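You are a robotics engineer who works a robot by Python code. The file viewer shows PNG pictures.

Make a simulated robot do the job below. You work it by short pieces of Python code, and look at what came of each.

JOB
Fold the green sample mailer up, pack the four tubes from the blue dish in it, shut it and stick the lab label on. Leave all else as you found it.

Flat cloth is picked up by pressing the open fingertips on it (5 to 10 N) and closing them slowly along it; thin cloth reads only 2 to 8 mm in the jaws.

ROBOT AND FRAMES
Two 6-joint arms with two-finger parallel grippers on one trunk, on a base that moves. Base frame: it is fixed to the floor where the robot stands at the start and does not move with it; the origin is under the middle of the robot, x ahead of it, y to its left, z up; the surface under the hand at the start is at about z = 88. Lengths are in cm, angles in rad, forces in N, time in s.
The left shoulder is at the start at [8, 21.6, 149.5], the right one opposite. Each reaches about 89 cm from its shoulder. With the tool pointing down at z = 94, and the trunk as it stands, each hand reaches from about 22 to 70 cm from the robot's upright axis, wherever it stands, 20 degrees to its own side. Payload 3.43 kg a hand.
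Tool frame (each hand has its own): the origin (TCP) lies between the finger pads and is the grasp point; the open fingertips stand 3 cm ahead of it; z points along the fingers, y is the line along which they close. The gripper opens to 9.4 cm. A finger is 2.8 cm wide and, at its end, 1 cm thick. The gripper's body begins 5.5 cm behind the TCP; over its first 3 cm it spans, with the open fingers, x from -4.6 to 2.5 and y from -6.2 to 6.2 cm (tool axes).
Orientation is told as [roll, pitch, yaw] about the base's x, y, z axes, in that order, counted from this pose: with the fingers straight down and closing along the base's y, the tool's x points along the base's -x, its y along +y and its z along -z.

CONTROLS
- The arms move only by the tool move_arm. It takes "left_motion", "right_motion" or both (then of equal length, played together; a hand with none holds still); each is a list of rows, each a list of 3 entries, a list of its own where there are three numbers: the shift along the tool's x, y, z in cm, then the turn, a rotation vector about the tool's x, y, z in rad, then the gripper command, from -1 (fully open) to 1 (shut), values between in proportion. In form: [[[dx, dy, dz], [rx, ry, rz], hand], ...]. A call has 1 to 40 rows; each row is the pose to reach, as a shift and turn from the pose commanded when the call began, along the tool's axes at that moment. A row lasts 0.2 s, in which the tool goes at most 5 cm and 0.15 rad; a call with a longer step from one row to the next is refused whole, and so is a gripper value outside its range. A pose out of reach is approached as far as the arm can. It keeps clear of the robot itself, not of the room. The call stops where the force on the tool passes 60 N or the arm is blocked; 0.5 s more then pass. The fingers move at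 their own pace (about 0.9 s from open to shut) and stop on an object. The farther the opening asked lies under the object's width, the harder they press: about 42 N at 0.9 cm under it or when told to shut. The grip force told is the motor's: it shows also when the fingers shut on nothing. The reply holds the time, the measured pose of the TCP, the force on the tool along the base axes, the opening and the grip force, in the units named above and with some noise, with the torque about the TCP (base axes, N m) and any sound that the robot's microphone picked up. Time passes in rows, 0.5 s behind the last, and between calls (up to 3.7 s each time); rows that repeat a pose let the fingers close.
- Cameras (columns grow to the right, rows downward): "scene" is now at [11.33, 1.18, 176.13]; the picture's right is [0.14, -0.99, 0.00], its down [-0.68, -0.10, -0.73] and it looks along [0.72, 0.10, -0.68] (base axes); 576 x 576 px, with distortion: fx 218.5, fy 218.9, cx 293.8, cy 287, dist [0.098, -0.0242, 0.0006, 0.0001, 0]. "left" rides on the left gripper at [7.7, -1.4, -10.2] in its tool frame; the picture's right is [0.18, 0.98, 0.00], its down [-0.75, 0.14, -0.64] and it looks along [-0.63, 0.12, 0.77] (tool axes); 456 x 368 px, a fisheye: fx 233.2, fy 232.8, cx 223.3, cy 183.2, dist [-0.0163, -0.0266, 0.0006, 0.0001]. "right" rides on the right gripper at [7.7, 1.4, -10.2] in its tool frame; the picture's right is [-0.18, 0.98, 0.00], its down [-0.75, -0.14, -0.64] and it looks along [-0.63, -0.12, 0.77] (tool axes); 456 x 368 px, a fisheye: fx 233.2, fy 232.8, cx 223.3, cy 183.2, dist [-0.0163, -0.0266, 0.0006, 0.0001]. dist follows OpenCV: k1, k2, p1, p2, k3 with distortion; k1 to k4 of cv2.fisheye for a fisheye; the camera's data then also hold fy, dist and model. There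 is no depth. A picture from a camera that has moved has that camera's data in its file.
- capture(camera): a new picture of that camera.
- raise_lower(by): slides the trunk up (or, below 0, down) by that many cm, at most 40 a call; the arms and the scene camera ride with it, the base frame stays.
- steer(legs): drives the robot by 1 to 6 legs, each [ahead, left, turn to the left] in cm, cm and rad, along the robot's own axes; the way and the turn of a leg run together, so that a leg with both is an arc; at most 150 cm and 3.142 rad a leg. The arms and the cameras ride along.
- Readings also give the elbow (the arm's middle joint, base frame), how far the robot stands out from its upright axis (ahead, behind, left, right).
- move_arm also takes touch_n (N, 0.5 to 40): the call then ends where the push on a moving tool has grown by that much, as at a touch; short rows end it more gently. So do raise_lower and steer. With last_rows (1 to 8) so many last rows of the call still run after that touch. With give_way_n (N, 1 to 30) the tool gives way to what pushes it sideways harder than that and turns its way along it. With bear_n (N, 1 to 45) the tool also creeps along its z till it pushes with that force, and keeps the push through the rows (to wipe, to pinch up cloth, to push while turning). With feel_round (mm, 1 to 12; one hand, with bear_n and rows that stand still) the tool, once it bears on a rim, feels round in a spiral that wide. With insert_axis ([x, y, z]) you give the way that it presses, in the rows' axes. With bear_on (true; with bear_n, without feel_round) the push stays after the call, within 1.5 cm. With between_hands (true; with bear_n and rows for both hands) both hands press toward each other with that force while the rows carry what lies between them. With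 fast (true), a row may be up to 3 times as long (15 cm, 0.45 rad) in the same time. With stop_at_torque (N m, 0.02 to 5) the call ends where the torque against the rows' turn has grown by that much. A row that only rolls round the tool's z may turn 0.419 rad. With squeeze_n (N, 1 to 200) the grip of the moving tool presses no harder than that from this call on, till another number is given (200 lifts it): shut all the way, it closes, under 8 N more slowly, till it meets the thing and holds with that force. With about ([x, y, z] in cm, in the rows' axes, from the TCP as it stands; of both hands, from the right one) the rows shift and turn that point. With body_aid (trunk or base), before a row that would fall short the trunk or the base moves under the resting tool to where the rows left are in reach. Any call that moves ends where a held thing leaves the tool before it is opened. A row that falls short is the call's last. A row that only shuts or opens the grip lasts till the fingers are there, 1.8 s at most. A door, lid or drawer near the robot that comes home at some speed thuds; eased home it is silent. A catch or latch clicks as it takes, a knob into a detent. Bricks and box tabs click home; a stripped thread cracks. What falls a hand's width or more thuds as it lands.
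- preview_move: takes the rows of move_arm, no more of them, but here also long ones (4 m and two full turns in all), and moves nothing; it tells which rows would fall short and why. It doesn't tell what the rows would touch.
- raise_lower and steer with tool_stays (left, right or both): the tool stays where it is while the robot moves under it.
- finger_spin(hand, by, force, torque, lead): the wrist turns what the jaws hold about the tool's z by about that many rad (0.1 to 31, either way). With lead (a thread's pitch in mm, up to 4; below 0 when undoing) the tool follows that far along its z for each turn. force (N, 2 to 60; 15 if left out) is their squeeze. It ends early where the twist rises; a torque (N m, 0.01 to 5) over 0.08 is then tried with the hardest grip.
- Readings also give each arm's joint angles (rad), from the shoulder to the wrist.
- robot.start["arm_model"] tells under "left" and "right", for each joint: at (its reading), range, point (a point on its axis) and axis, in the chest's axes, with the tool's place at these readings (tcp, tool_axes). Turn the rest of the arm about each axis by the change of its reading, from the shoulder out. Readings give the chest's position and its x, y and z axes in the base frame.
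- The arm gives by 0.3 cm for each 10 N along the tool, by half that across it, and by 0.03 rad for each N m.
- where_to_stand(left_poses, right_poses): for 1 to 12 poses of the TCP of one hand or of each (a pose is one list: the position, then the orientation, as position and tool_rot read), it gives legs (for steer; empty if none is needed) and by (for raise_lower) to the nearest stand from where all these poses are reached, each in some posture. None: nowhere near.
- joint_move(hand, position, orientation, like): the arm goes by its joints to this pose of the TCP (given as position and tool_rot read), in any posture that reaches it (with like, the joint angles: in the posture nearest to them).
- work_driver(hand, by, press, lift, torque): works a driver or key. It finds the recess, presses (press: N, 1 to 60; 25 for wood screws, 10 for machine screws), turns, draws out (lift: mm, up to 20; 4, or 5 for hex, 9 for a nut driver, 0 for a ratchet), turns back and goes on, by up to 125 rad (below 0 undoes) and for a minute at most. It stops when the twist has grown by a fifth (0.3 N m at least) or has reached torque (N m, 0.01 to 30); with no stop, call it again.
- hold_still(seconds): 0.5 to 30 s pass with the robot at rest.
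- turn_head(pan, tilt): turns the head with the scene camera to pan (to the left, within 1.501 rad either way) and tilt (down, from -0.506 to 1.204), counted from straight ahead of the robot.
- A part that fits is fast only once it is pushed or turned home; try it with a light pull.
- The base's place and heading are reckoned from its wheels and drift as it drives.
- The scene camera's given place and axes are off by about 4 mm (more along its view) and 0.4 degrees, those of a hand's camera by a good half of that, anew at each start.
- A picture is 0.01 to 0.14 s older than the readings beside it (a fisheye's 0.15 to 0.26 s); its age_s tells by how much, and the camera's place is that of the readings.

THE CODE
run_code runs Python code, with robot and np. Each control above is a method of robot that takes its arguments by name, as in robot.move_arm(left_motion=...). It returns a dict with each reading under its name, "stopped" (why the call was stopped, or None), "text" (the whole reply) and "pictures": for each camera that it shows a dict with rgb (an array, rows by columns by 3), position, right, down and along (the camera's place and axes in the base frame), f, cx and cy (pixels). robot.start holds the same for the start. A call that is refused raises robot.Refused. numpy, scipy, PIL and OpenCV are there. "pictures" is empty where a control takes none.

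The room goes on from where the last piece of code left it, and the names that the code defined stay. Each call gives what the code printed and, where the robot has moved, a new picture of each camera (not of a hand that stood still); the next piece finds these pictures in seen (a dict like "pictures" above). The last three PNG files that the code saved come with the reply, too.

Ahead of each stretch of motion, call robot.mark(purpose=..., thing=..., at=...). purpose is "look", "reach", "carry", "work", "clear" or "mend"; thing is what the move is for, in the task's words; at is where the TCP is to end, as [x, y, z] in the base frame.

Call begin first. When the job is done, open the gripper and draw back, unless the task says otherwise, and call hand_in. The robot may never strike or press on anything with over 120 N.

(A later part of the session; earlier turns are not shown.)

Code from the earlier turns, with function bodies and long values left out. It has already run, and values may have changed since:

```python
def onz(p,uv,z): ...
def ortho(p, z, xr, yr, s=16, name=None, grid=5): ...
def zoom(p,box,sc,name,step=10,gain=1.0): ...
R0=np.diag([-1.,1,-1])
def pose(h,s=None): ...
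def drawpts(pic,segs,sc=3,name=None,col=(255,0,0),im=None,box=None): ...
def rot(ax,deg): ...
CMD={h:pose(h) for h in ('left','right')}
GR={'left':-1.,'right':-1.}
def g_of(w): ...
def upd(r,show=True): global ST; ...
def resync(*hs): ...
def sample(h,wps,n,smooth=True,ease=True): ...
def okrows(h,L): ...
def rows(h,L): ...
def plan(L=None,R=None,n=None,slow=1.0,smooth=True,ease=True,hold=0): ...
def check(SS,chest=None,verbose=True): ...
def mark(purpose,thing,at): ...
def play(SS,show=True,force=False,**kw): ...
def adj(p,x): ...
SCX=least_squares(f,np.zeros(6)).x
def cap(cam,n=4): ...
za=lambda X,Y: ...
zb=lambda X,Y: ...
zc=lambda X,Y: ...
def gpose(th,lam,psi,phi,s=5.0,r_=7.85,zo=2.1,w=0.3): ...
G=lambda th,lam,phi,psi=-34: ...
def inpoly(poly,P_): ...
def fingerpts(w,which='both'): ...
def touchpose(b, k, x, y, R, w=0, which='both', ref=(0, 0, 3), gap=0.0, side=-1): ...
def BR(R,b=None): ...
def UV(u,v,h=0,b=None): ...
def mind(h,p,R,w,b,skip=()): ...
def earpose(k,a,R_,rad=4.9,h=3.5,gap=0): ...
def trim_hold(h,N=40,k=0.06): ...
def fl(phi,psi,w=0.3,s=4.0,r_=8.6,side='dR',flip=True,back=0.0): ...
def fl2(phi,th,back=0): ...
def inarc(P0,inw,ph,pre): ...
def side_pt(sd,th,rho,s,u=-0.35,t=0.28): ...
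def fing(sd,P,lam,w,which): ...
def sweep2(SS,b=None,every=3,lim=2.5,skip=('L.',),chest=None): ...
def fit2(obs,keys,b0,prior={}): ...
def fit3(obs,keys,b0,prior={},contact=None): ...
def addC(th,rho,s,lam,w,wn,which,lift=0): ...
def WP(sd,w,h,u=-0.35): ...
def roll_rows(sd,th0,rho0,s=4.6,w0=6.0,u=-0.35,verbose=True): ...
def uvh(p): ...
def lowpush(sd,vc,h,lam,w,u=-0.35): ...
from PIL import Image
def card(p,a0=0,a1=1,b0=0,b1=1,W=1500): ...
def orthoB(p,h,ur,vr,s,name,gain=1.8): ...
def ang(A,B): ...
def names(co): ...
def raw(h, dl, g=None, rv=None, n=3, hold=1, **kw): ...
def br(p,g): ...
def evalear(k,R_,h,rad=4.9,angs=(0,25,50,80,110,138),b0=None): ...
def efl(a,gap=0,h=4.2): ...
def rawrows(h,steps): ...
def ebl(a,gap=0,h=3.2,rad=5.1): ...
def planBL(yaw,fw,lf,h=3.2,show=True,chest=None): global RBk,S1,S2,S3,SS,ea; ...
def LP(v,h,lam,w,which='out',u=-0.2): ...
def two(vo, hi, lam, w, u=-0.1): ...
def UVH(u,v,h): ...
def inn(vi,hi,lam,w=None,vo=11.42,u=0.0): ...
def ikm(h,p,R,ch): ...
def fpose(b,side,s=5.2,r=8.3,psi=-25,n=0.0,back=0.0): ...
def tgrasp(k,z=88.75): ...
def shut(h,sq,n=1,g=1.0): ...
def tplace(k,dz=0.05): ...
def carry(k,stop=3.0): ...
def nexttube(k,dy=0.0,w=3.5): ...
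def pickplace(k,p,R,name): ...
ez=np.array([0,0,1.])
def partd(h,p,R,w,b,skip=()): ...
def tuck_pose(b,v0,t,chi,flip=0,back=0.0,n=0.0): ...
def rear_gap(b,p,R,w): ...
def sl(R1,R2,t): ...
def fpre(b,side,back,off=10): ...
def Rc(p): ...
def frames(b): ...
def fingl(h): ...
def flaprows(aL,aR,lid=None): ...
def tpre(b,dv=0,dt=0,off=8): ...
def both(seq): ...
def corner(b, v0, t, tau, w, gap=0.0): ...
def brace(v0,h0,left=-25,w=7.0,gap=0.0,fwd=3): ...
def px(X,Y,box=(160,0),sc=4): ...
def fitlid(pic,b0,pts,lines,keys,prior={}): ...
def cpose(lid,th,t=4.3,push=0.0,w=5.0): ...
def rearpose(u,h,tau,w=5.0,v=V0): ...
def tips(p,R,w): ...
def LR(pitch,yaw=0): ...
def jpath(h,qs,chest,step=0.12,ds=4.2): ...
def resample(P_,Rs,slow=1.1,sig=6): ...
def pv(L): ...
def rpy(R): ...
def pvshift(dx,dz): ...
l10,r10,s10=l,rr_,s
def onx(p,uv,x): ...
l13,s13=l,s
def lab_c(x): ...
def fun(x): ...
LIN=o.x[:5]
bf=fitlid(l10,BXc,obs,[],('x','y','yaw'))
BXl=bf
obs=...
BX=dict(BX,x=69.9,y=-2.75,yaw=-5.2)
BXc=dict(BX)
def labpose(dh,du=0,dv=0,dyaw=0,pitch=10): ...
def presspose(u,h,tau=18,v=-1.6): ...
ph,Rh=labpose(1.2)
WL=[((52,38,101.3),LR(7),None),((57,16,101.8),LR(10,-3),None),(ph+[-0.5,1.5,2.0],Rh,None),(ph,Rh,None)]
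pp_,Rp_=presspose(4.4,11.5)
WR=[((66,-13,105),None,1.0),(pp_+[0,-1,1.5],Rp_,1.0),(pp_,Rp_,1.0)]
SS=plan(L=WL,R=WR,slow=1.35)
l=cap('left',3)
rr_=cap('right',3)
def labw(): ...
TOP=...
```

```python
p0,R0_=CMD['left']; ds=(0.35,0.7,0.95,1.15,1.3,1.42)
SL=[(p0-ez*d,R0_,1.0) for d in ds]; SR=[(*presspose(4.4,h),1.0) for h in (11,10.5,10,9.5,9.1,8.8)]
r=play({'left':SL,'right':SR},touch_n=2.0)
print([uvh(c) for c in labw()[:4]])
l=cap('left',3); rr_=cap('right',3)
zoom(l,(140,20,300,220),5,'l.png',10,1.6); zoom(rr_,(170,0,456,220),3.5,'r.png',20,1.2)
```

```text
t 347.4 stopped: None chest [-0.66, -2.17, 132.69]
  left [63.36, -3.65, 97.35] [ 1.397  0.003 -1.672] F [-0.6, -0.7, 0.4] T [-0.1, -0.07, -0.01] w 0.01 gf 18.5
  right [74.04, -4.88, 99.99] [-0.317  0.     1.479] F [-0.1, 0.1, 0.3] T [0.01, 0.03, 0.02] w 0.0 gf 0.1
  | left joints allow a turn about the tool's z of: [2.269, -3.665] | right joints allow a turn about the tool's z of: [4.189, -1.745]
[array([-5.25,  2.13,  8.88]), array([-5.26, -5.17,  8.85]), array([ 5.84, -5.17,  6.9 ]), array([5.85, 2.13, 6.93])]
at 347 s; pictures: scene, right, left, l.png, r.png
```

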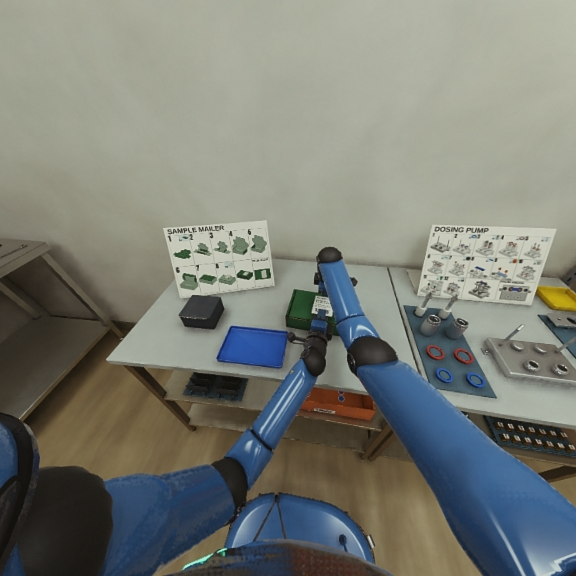

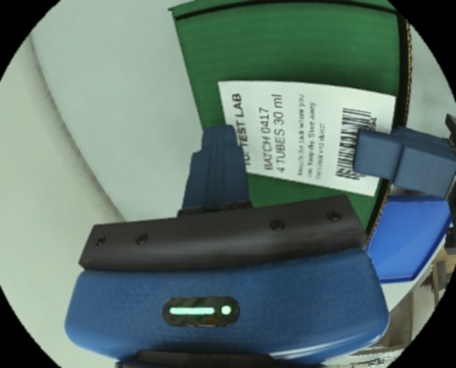

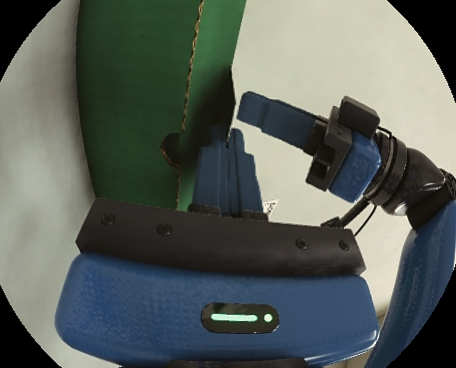

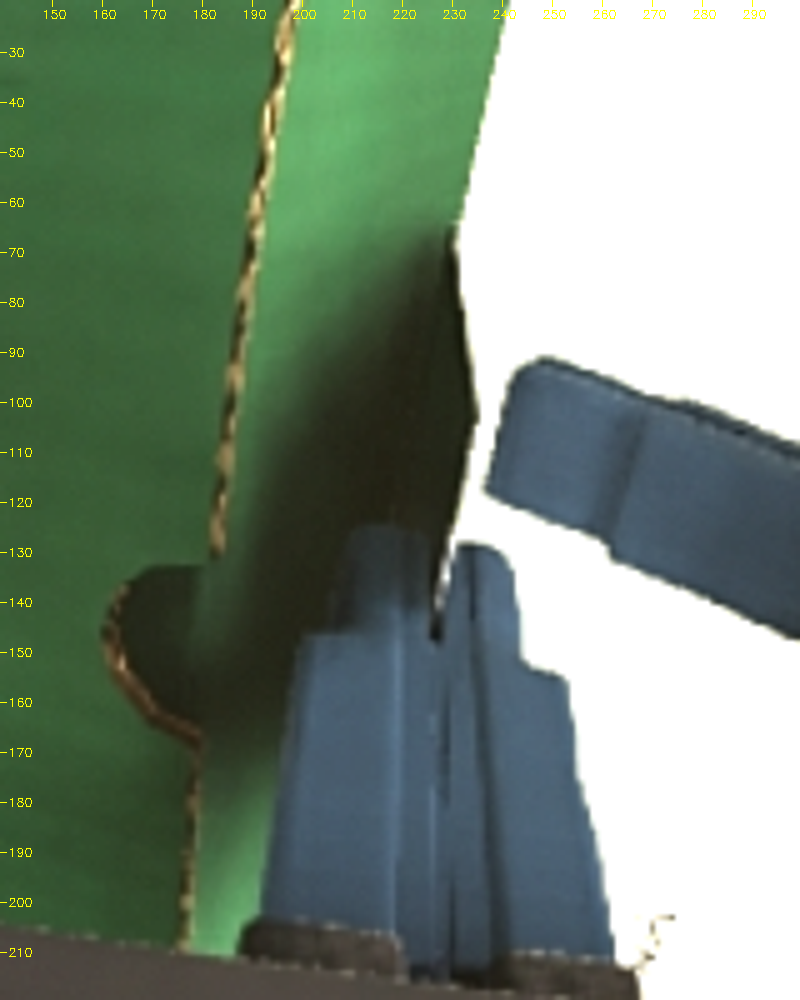

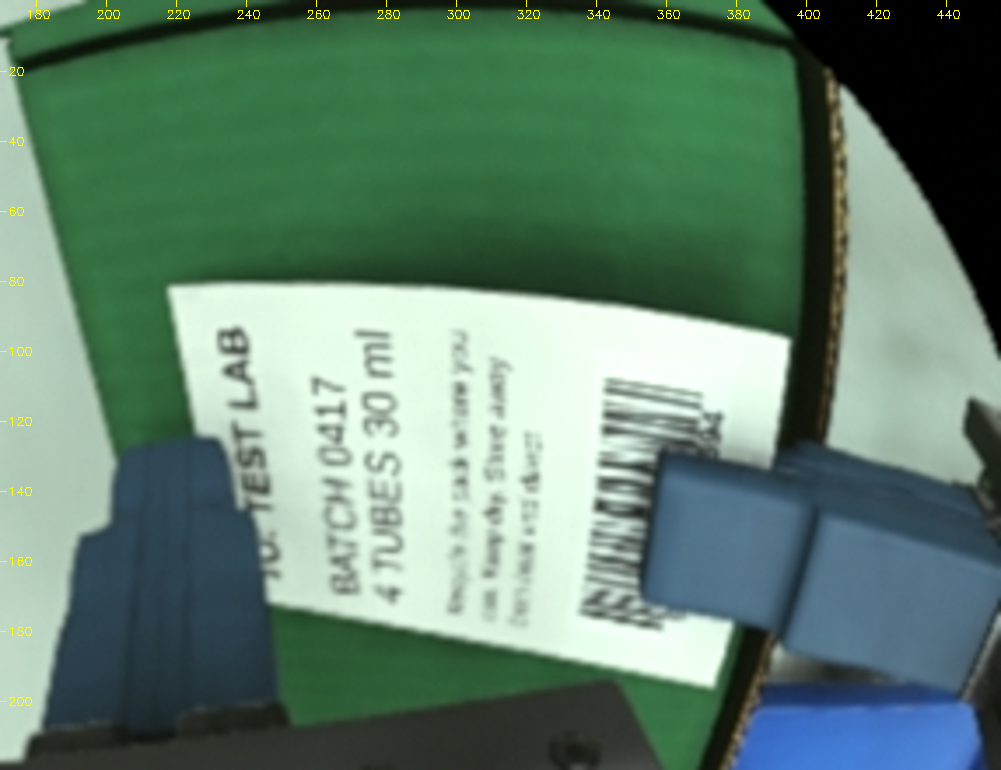

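```python
SR=[(*presspose(4.4,h),1.0) for h in (8.3,7.9,7.6,7.4,7.25,7.1,7.0,6.9,6.8)]
mark('work','lab label',SR[-1][0]); r=play({'right':SR},touch_n=2.2)
p,R=pose('right'); yf=R[:,1]*np.sign(-R[0,1]); print(uvh(p+R[:,2]*3+yf*0.9),[uvh(c) for c in labw()[:4]])
l=cap('left',3); zoom(l,(140,20,300,220),4,'l.png',10,1.8)
```

```text
t 349.3 stopped: stopped in row 7 (right hand): the force on the tool changed by as much as was asked; the commanded pose now lies on the row's line, as far along as the tool got chest [-0.67, -2.18, 132.69]
  left [63.36, -3.64, 97.34] [ 1.397  0.003 -1.672] F [0.1, -0.2, 1.3] T [-0.02, -0.1, 0.0] w 0.01 gf 18.5
  right [73.89, -4.83, 98.48] [-0.316  0.     1.479] F [-0.5, 0.0, 0.5] T [0.0, 0.01, -0.02] w 0.0 gf 0.1
  | right joints allow a turn about the tool's z of: [4.189, -1.745] | stopped in row 7 (right hand): the force on the tool changed by as much as was asked; the commanded pose now lies on the row's line, as far along as the tool got
[ 4.24 -1.71  7.07] [array([-5.25,  2.14,  8.87]), array([-5.26, -5.16,  8.84]), array([ 5.84, -5.16,  6.89]), array([5.85, 2.14, 6.92])]
at 349 s; pictures: scene, right, l.png
```

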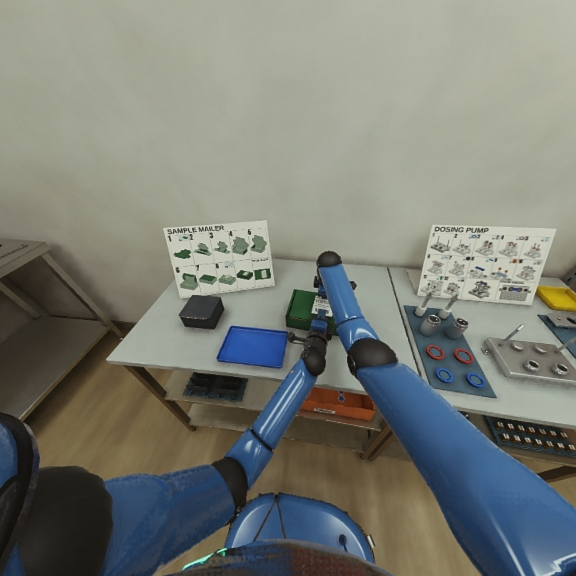

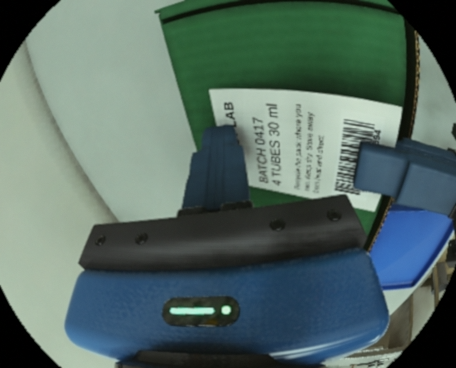

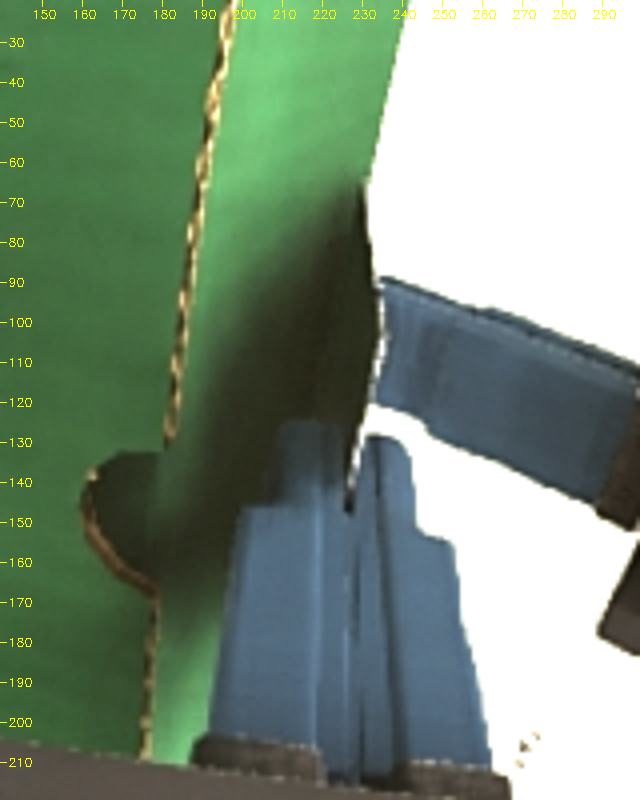

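```python
resync(); pl_,Rl_=CMD['left']; pr_,Rr_=CMD['right']; g=g_of(1.0)
SL=[(pl_,Rl_,1.0)]+[(pl_+ez*d,Rl_,g) for d in (0.03,0.08,0.12,0.12)]+[(pl_+ez*0.12-Rl_[:,2]*d,Rl_,g) for d in (0.5,1.2,2.0,3.0,4.5,5.5)]
SR=[(pr_-ez*d,Rr_,1.0) for d in (0.13,0.16,0.18,0.2,0.2,0.2,0.2,0.22,0.3,0.4,0.45)]
mark('clear','lab label',SL[-1][0]); r=play({'left':SL,'right':SR})
l=cap('left',3); rr_=cap('right',3)
zoom(l,(120,20,300,220),4,'l.png',10,1.5); orthoB(rr_,6.85,(-9,9),(-13,6),40,'r.png',gain=1.2)
```

```text
t 352.7 stopped: None chest [-0.71, -2.18, 132.69]
  left [58.03, -3.11, 98.31] [ 1.397  0.003 -1.672] F [0.0, -0.5, 0.6] T [0.0, -0.01, 0.02] w 1.02 gf 0.2
  right [74.04, -4.72, 98.19] [-0.316  0.     1.481] F [-1.7, 0.2, 1.3] T [0.01, 0.04, 0.0] w 0.0 gf 0.7
  | left joints allow a turn about the tool's z of: [2.269, -3.665] | right joints allow a turn about the tool's z of: [4.189, -1.745]
at 353 s; pictures: scene, left, l.png, r.png
```

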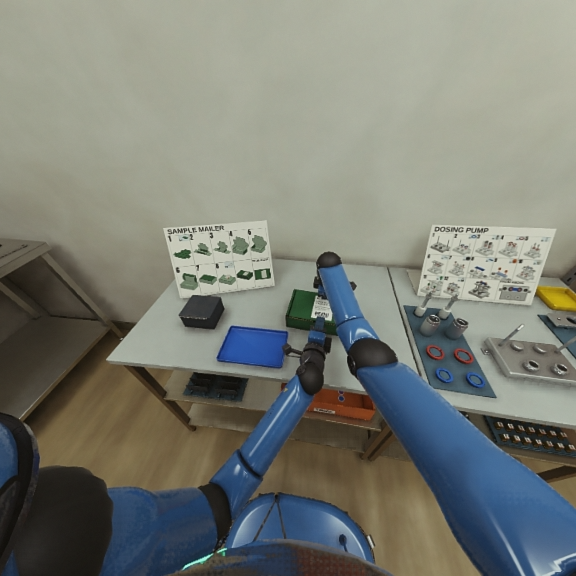

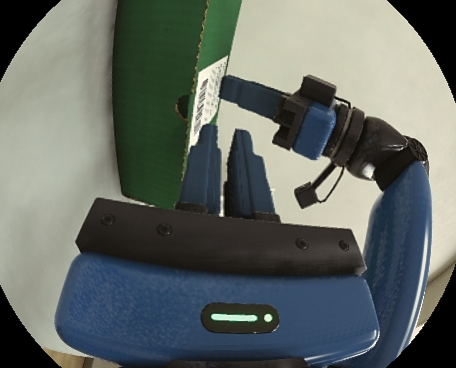

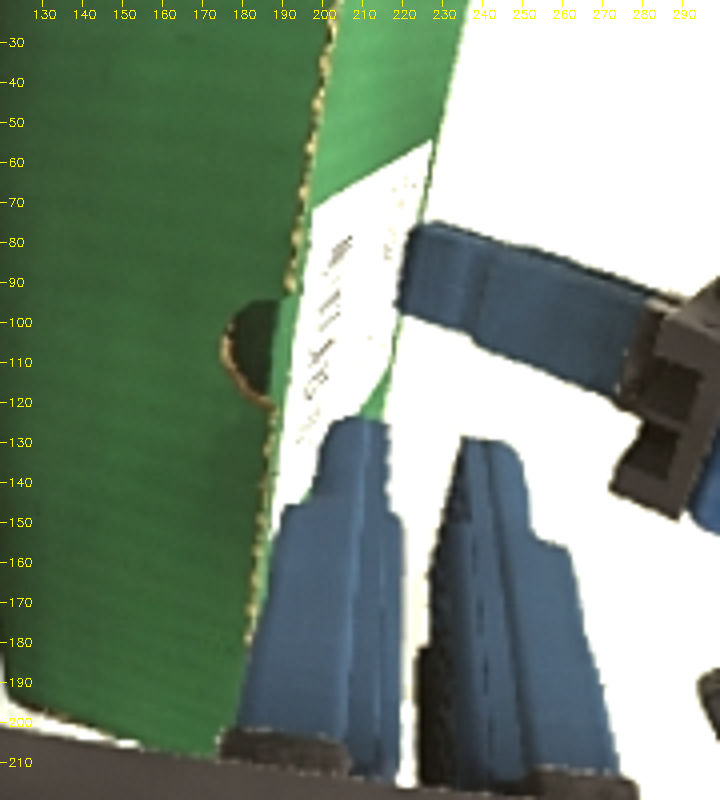

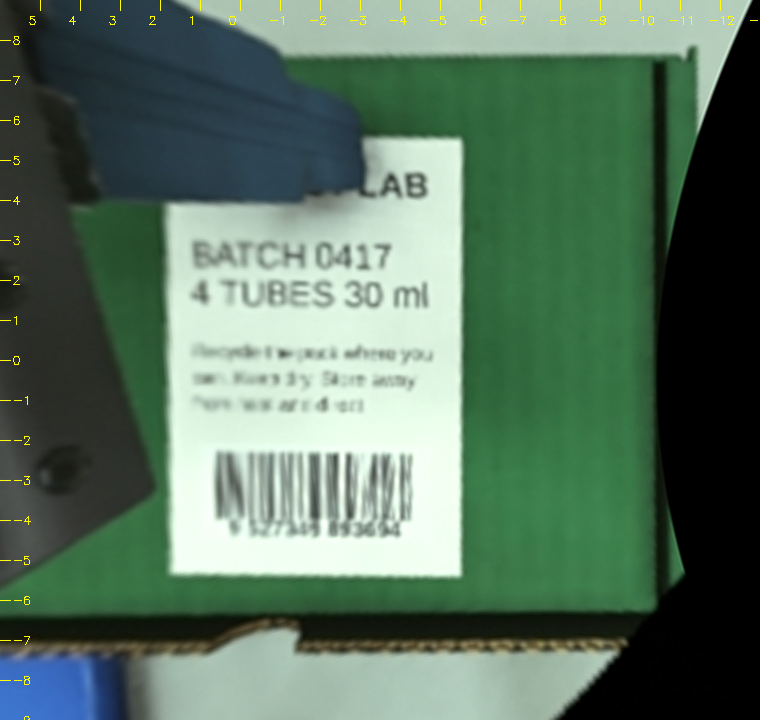

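```python
def bear(h,n,rows_=5):
    r=robot.move_arm(**{h+'_motion':[[[0,0,0],[0,0,0],float(GR[h])]]*rows_},bear_n=n); upd(r); resync(h); return r
def rtip():
    p,R=pose('right'); yf=R[:,1]*np.sign(-R[0,1]); return uvh(p+R[:,2]*3+yf*0.9)
mark('work','lab label',CMD['right'][0]); bear('right',12); print(rtip())
pl_,Rl_=CMD['left']
SR=[(*presspose(u,h),1.0) for u,h in ((4.4,7.2),(3.8,7.7),(2.3,7.9),(0.8,7.7),(0.1,7.3),(0.0,6.9),(0.0,6.7))]
SL=sample('left',[(np.array([52,9,102.]),LR(12,-5),-1.0)],7)
SS={'left':SL,'right':SR}; print(okrows('left',SL)); check(SS); sweep2(SS,BXc,2,2.0,skip=('L.elbow','R.f'))
mark('work','lab label',SR[-1][0]); play(SS,show=False)
bear('right',12); print(rtip())
rr_=cap('right',3); orthoB(rr_,6.85,(-9,9),(-13,6),40,'r.png',gain=1.2)
```

```text
t 353.9 stopped: None chest [-0.92, -2.26, 132.75]
  left [57.88, -3.15, 98.39] [ 1.399  0.003 -1.672] F [0.2, -0.2, -0.1] T [0.01, 0.03, -0.01] w 1.02 gf 0.0
  right [73.98, -4.76, 98.12] [-0.321  0.     1.481] F [-3.3, -1.1, 12.3] T [-0.03, 0.07, 0.03] w 0.0 gf 0.1
  | right joints allow a turn about the tool's z of: [4.189, -1.745]
[ 4.34 -1.63  6.71]
True
left rows 7 err 0.00 margin 0.36 jump 0.09 elbow 96.3 q [-0.33 -0.21  0.    2.21 -0.38 -0.68 -1.21]
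right rows 7 err 0.00 margin 0.37 jump 0.12 elbow 110.3 q [-0.34  0.8   0.    1.11 -0.13 -1.63 -1.16]
0 L e0.0 m0.74; R e0.0 m0.52; L.body/R.fore 5.8
2 L e0.0 m0.58; R e0.0 m0.42; L.body/R.fore 6.4
4 L e0.0 m0.43; R e0.0 m0.37; L.f+/R.body 6.3
6 L e0.0 m0.36; R e0.0 m0.38
t 356.9 stopped: None chest [-0.95, -2.21, 132.6]
  left [51.76, 9.05, 101.8] [ 1.359  0.    -1.66 ] F [0.2, -0.5, 0.1] T [0.01, 0.01, -0.01] w 9.42 gf 0.1
  right [69.78, -4.21, 98.07] [-0.312  0.002  1.48 ] F [-3.5, 0.2, 11.3] T [0.0, 0.07, 0.0] w 0.0 gf 0.1
  | right joints allow a turn about the tool's z of: [4.014, -1.745]
[ 0.08 -1.47  6.66]
at 357 s; pictures: scene, right, left, r.png
```

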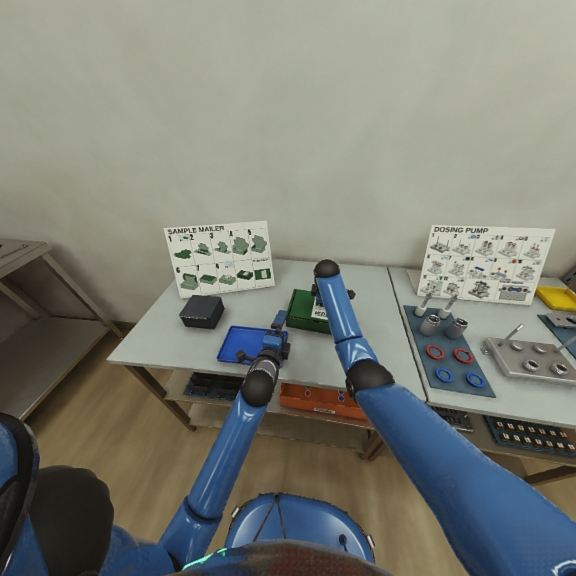

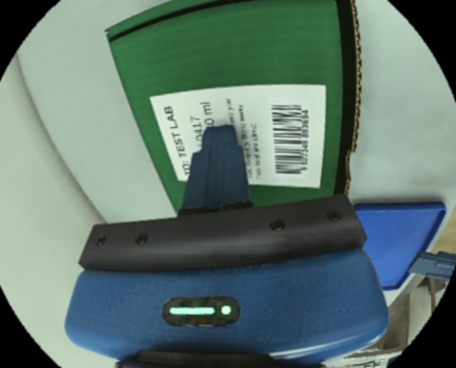

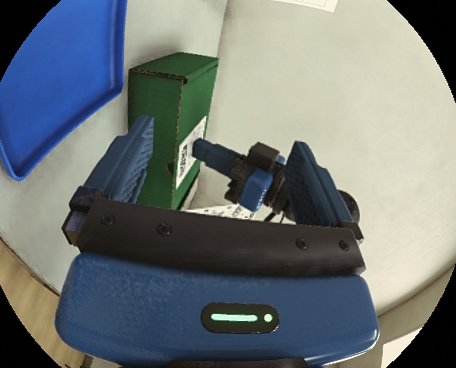

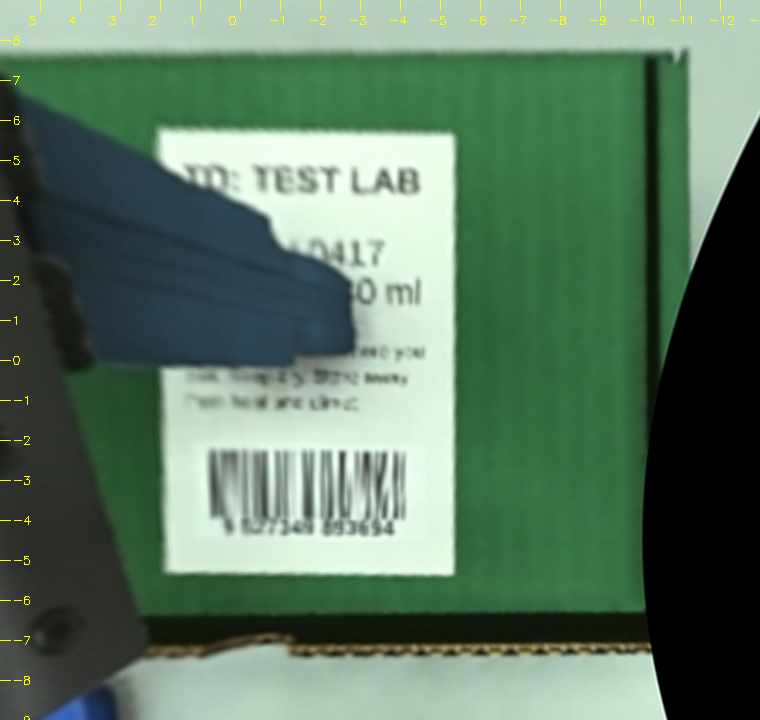

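```python
SR=[(*presspose(u,h),1.0) for u,h in ((0.0,7.0),(-0.6,7.5),(-2.0,7.7),(-3.4,7.5),(-3.9,7.1),(-4.0,6.7),(-4.0,6.55))]
mark('work','lab label',SR[-1][0]); play({'right':SR},show=False)
bear('right',12); print(rtip())
pr_,Rr_=CMD['right']; Rend=BR(rot('y',-30)@rot('z',90)@R0)
W=[(pr_+ez*3.5,Rr_,1.0),(pr_+[-1,-4,8],None,0.3),(np.array([58,-17,108.]),Rend,-1.0)]
SS=plan(R=W,slow=1.3); check(SS); sweep2(SS,BXc,2,2.0,skip=('L.elbow',))
mark('clear','lab label',SS['right'][-1][0]); play(SS)
s=cap('scene',4); rr_=cap('right',3); l=cap('left',3)
zoom(s,(160,205,440,385),4,'s.png',50,1.2); zoom(l,(100,30,260,230),5,'l.png',20,1.5); zoom(rr_,(100,40,340,230),4,'r.png',20,1.4)
```

```text
t 359.7 stopped: None chest [-0.8, -2.16, 132.77]
  left [51.78, 9.14, 101.92] [ 1.359  0.    -1.66 ] F [0.0, 0.6, 0.2] T [-0.01, 0.0, -0.02] w 9.42 gf 0.1
  right [65.71, -4.14, 97.96] [-0.314  0.003  1.478] F [-2.5, -1.8, 12.7] T [-0.05, 0.09, -0.02] w 0.0 gf 0.0
  | right joints allow a turn about the tool's z of: [4.014, -1.745]
[-3.98 -1.77  6.55]
right rows 7 err 0.00 margin 0.00 jump 0.18 elbow 102.2 q [-0.19  0.47  0.    2.04 -0.15 -2.   -1.39]
0 L e0.0 m0.35; R e0.0 m0.25; R.f+/lid 1.0; R.f-/lid 1.2; L.f+/R.body 6.3
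2 L e0.0 m0.35; R e0.0 m0.07
4 L e0.0 m0.35; R e0.0 m0.01
6 L e0.0 m0.35; R e0.0 m0.00
t 361.6 stopped: None chest [-0.71, -2.32, 132.9]
  left [51.98, 9.1, 101.75] [ 1.357  0.    -1.66 ] F [0.6, 0.0, -0.3] T [0.0, 0.02, -0.01] w 9.42 gf 0.0
  right [58.22, -17.24, 107.82] [-0.517 -0.006  1.478] F [-0.5, 0.2, 0.2] T [-0.02, 0.0, -0.03] w 9.39 gf 0.1
  | right joints allow a turn about the tool's z of: [4.363, -1.571]
at 362 s; pictures: scene, right, s.png, l.png, r.png
```

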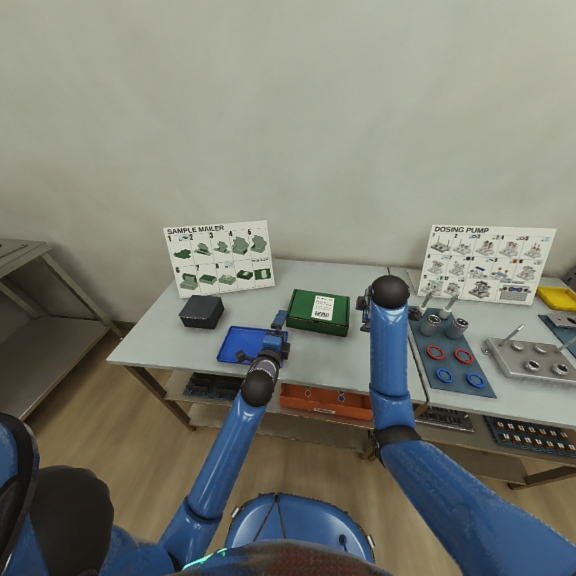

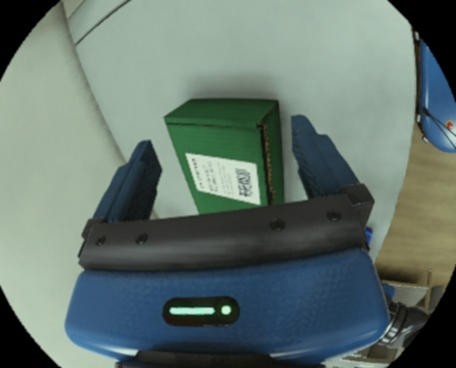

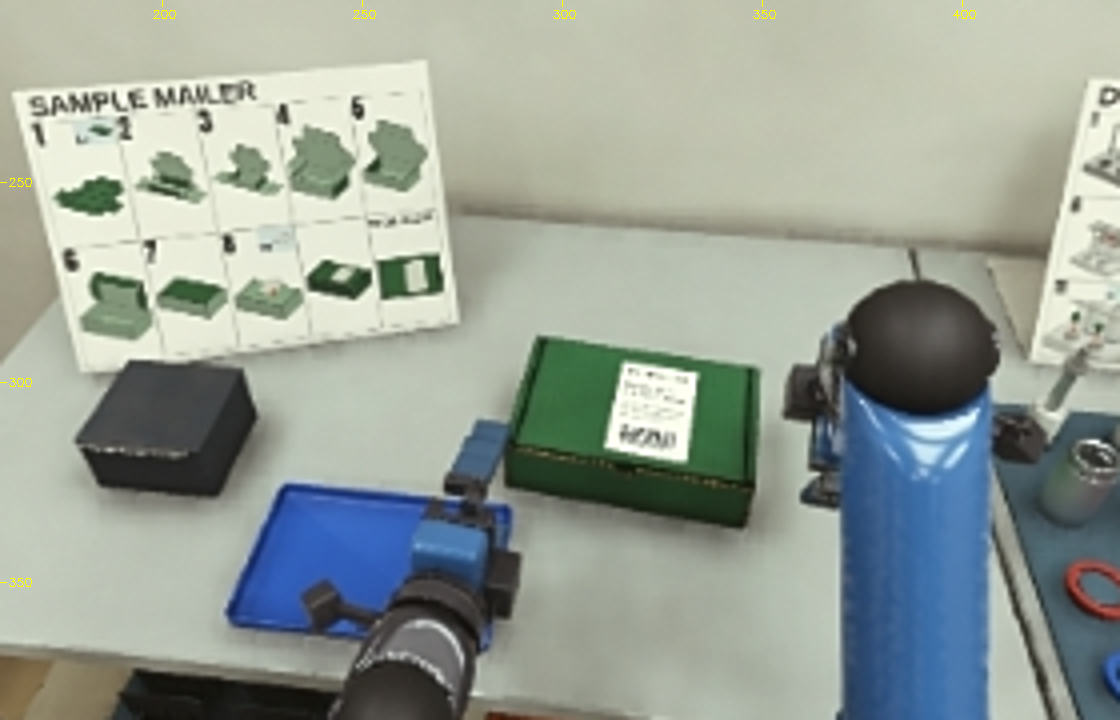

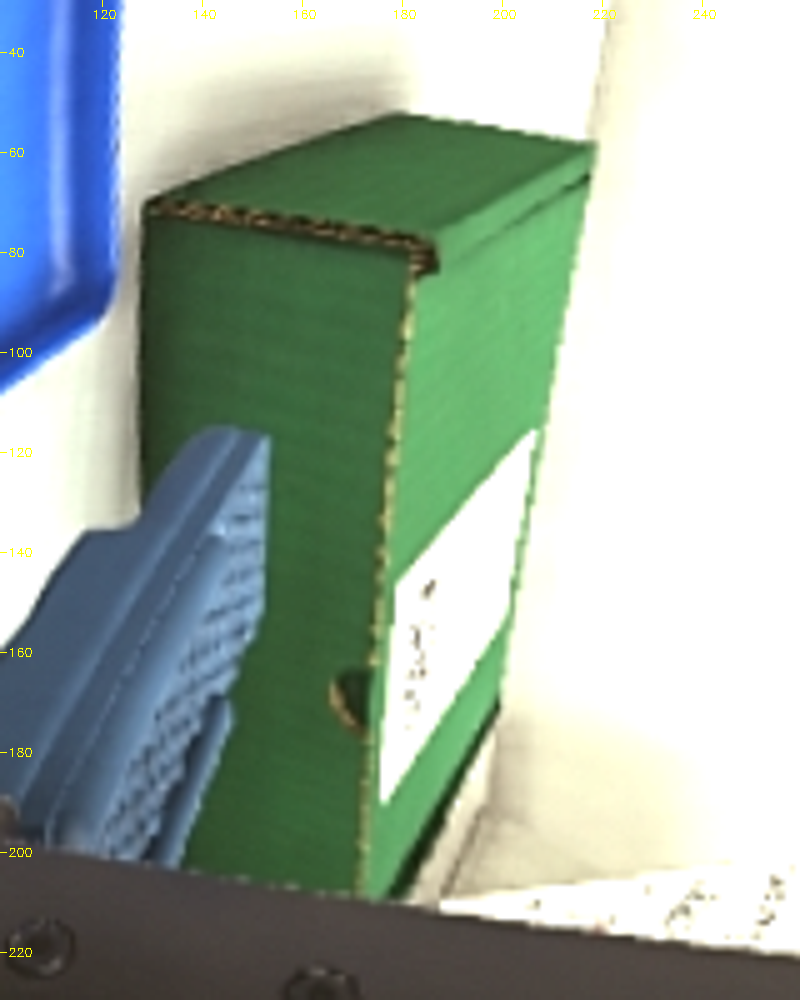

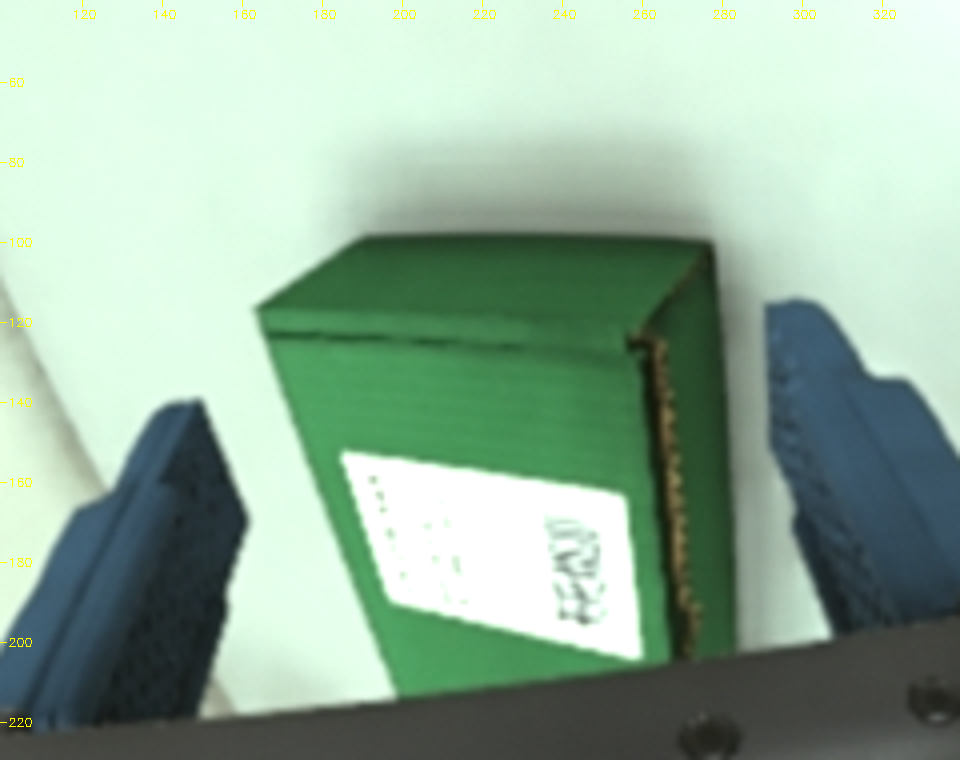

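```python
s0=adj(robot.start['pictures']['scene'],SCX)
a=ortho(s0,88.5,(38,108),(-75,62),8,None,grid=10); b=ortho(s,88.5,(38,108),(-75,62),8,None,grid=10)
Image.fromarray(np.concatenate([a,b],0)).save('cmp.png')
orthoB(s,6.85,(-10,10),(-14,14),32,'o.png',gain=1.3)
for h in ('left','right'): print(h,mind(h,*pose(h),9.4,BXc))
```

```text
left (np.float64(4.5), np.float64(9.6))
right (8, np.float64(10.0))
at 362 s; pictures: cmp.png, o.png
```

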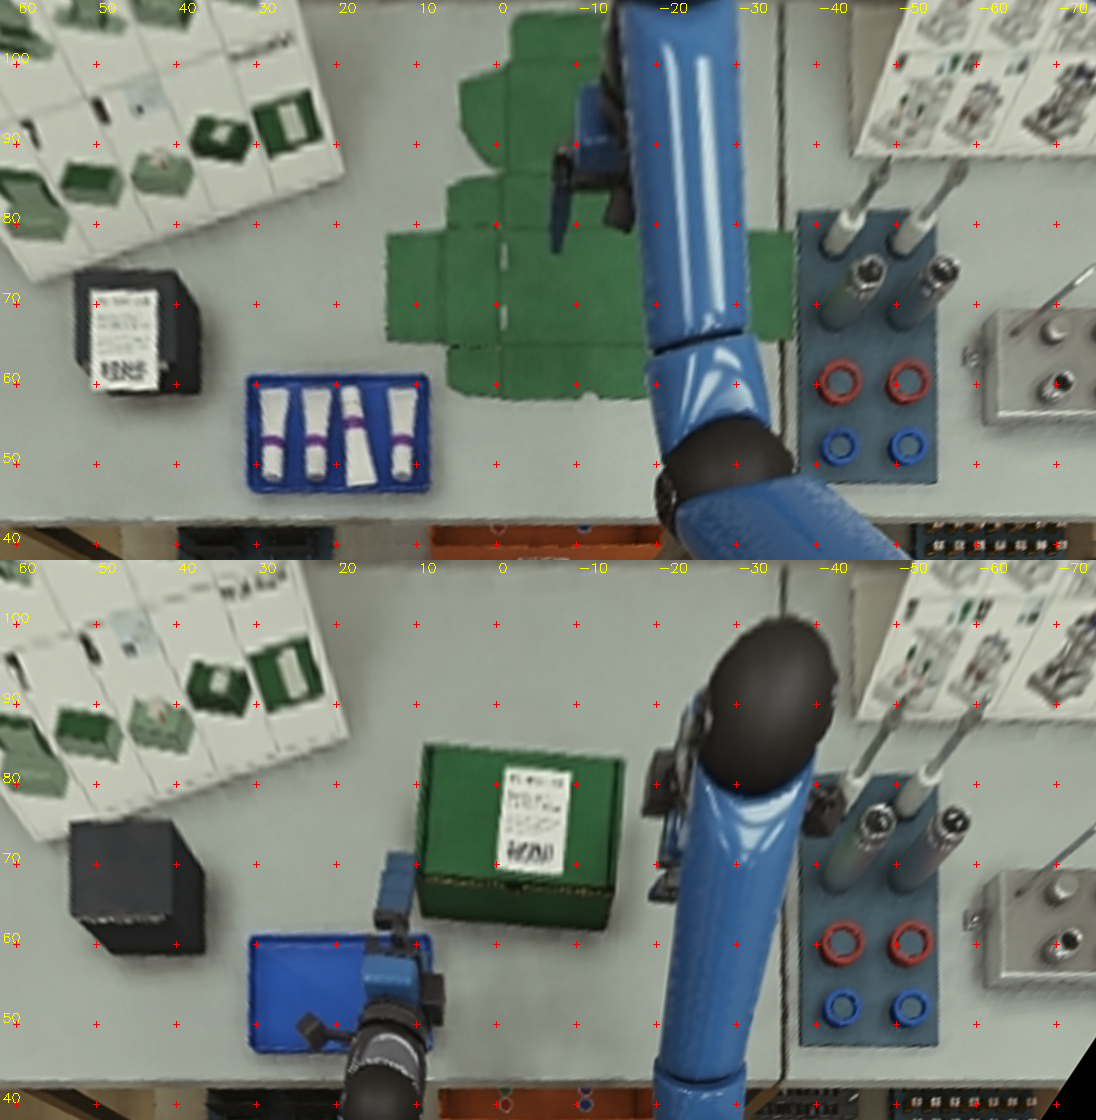

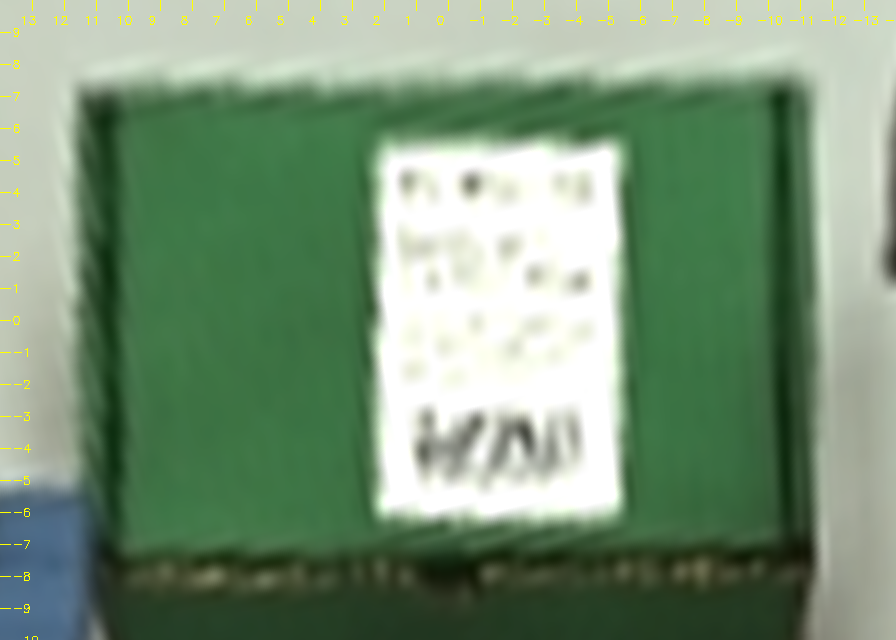

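Request:
hand_in()

```text
Handed in.
```

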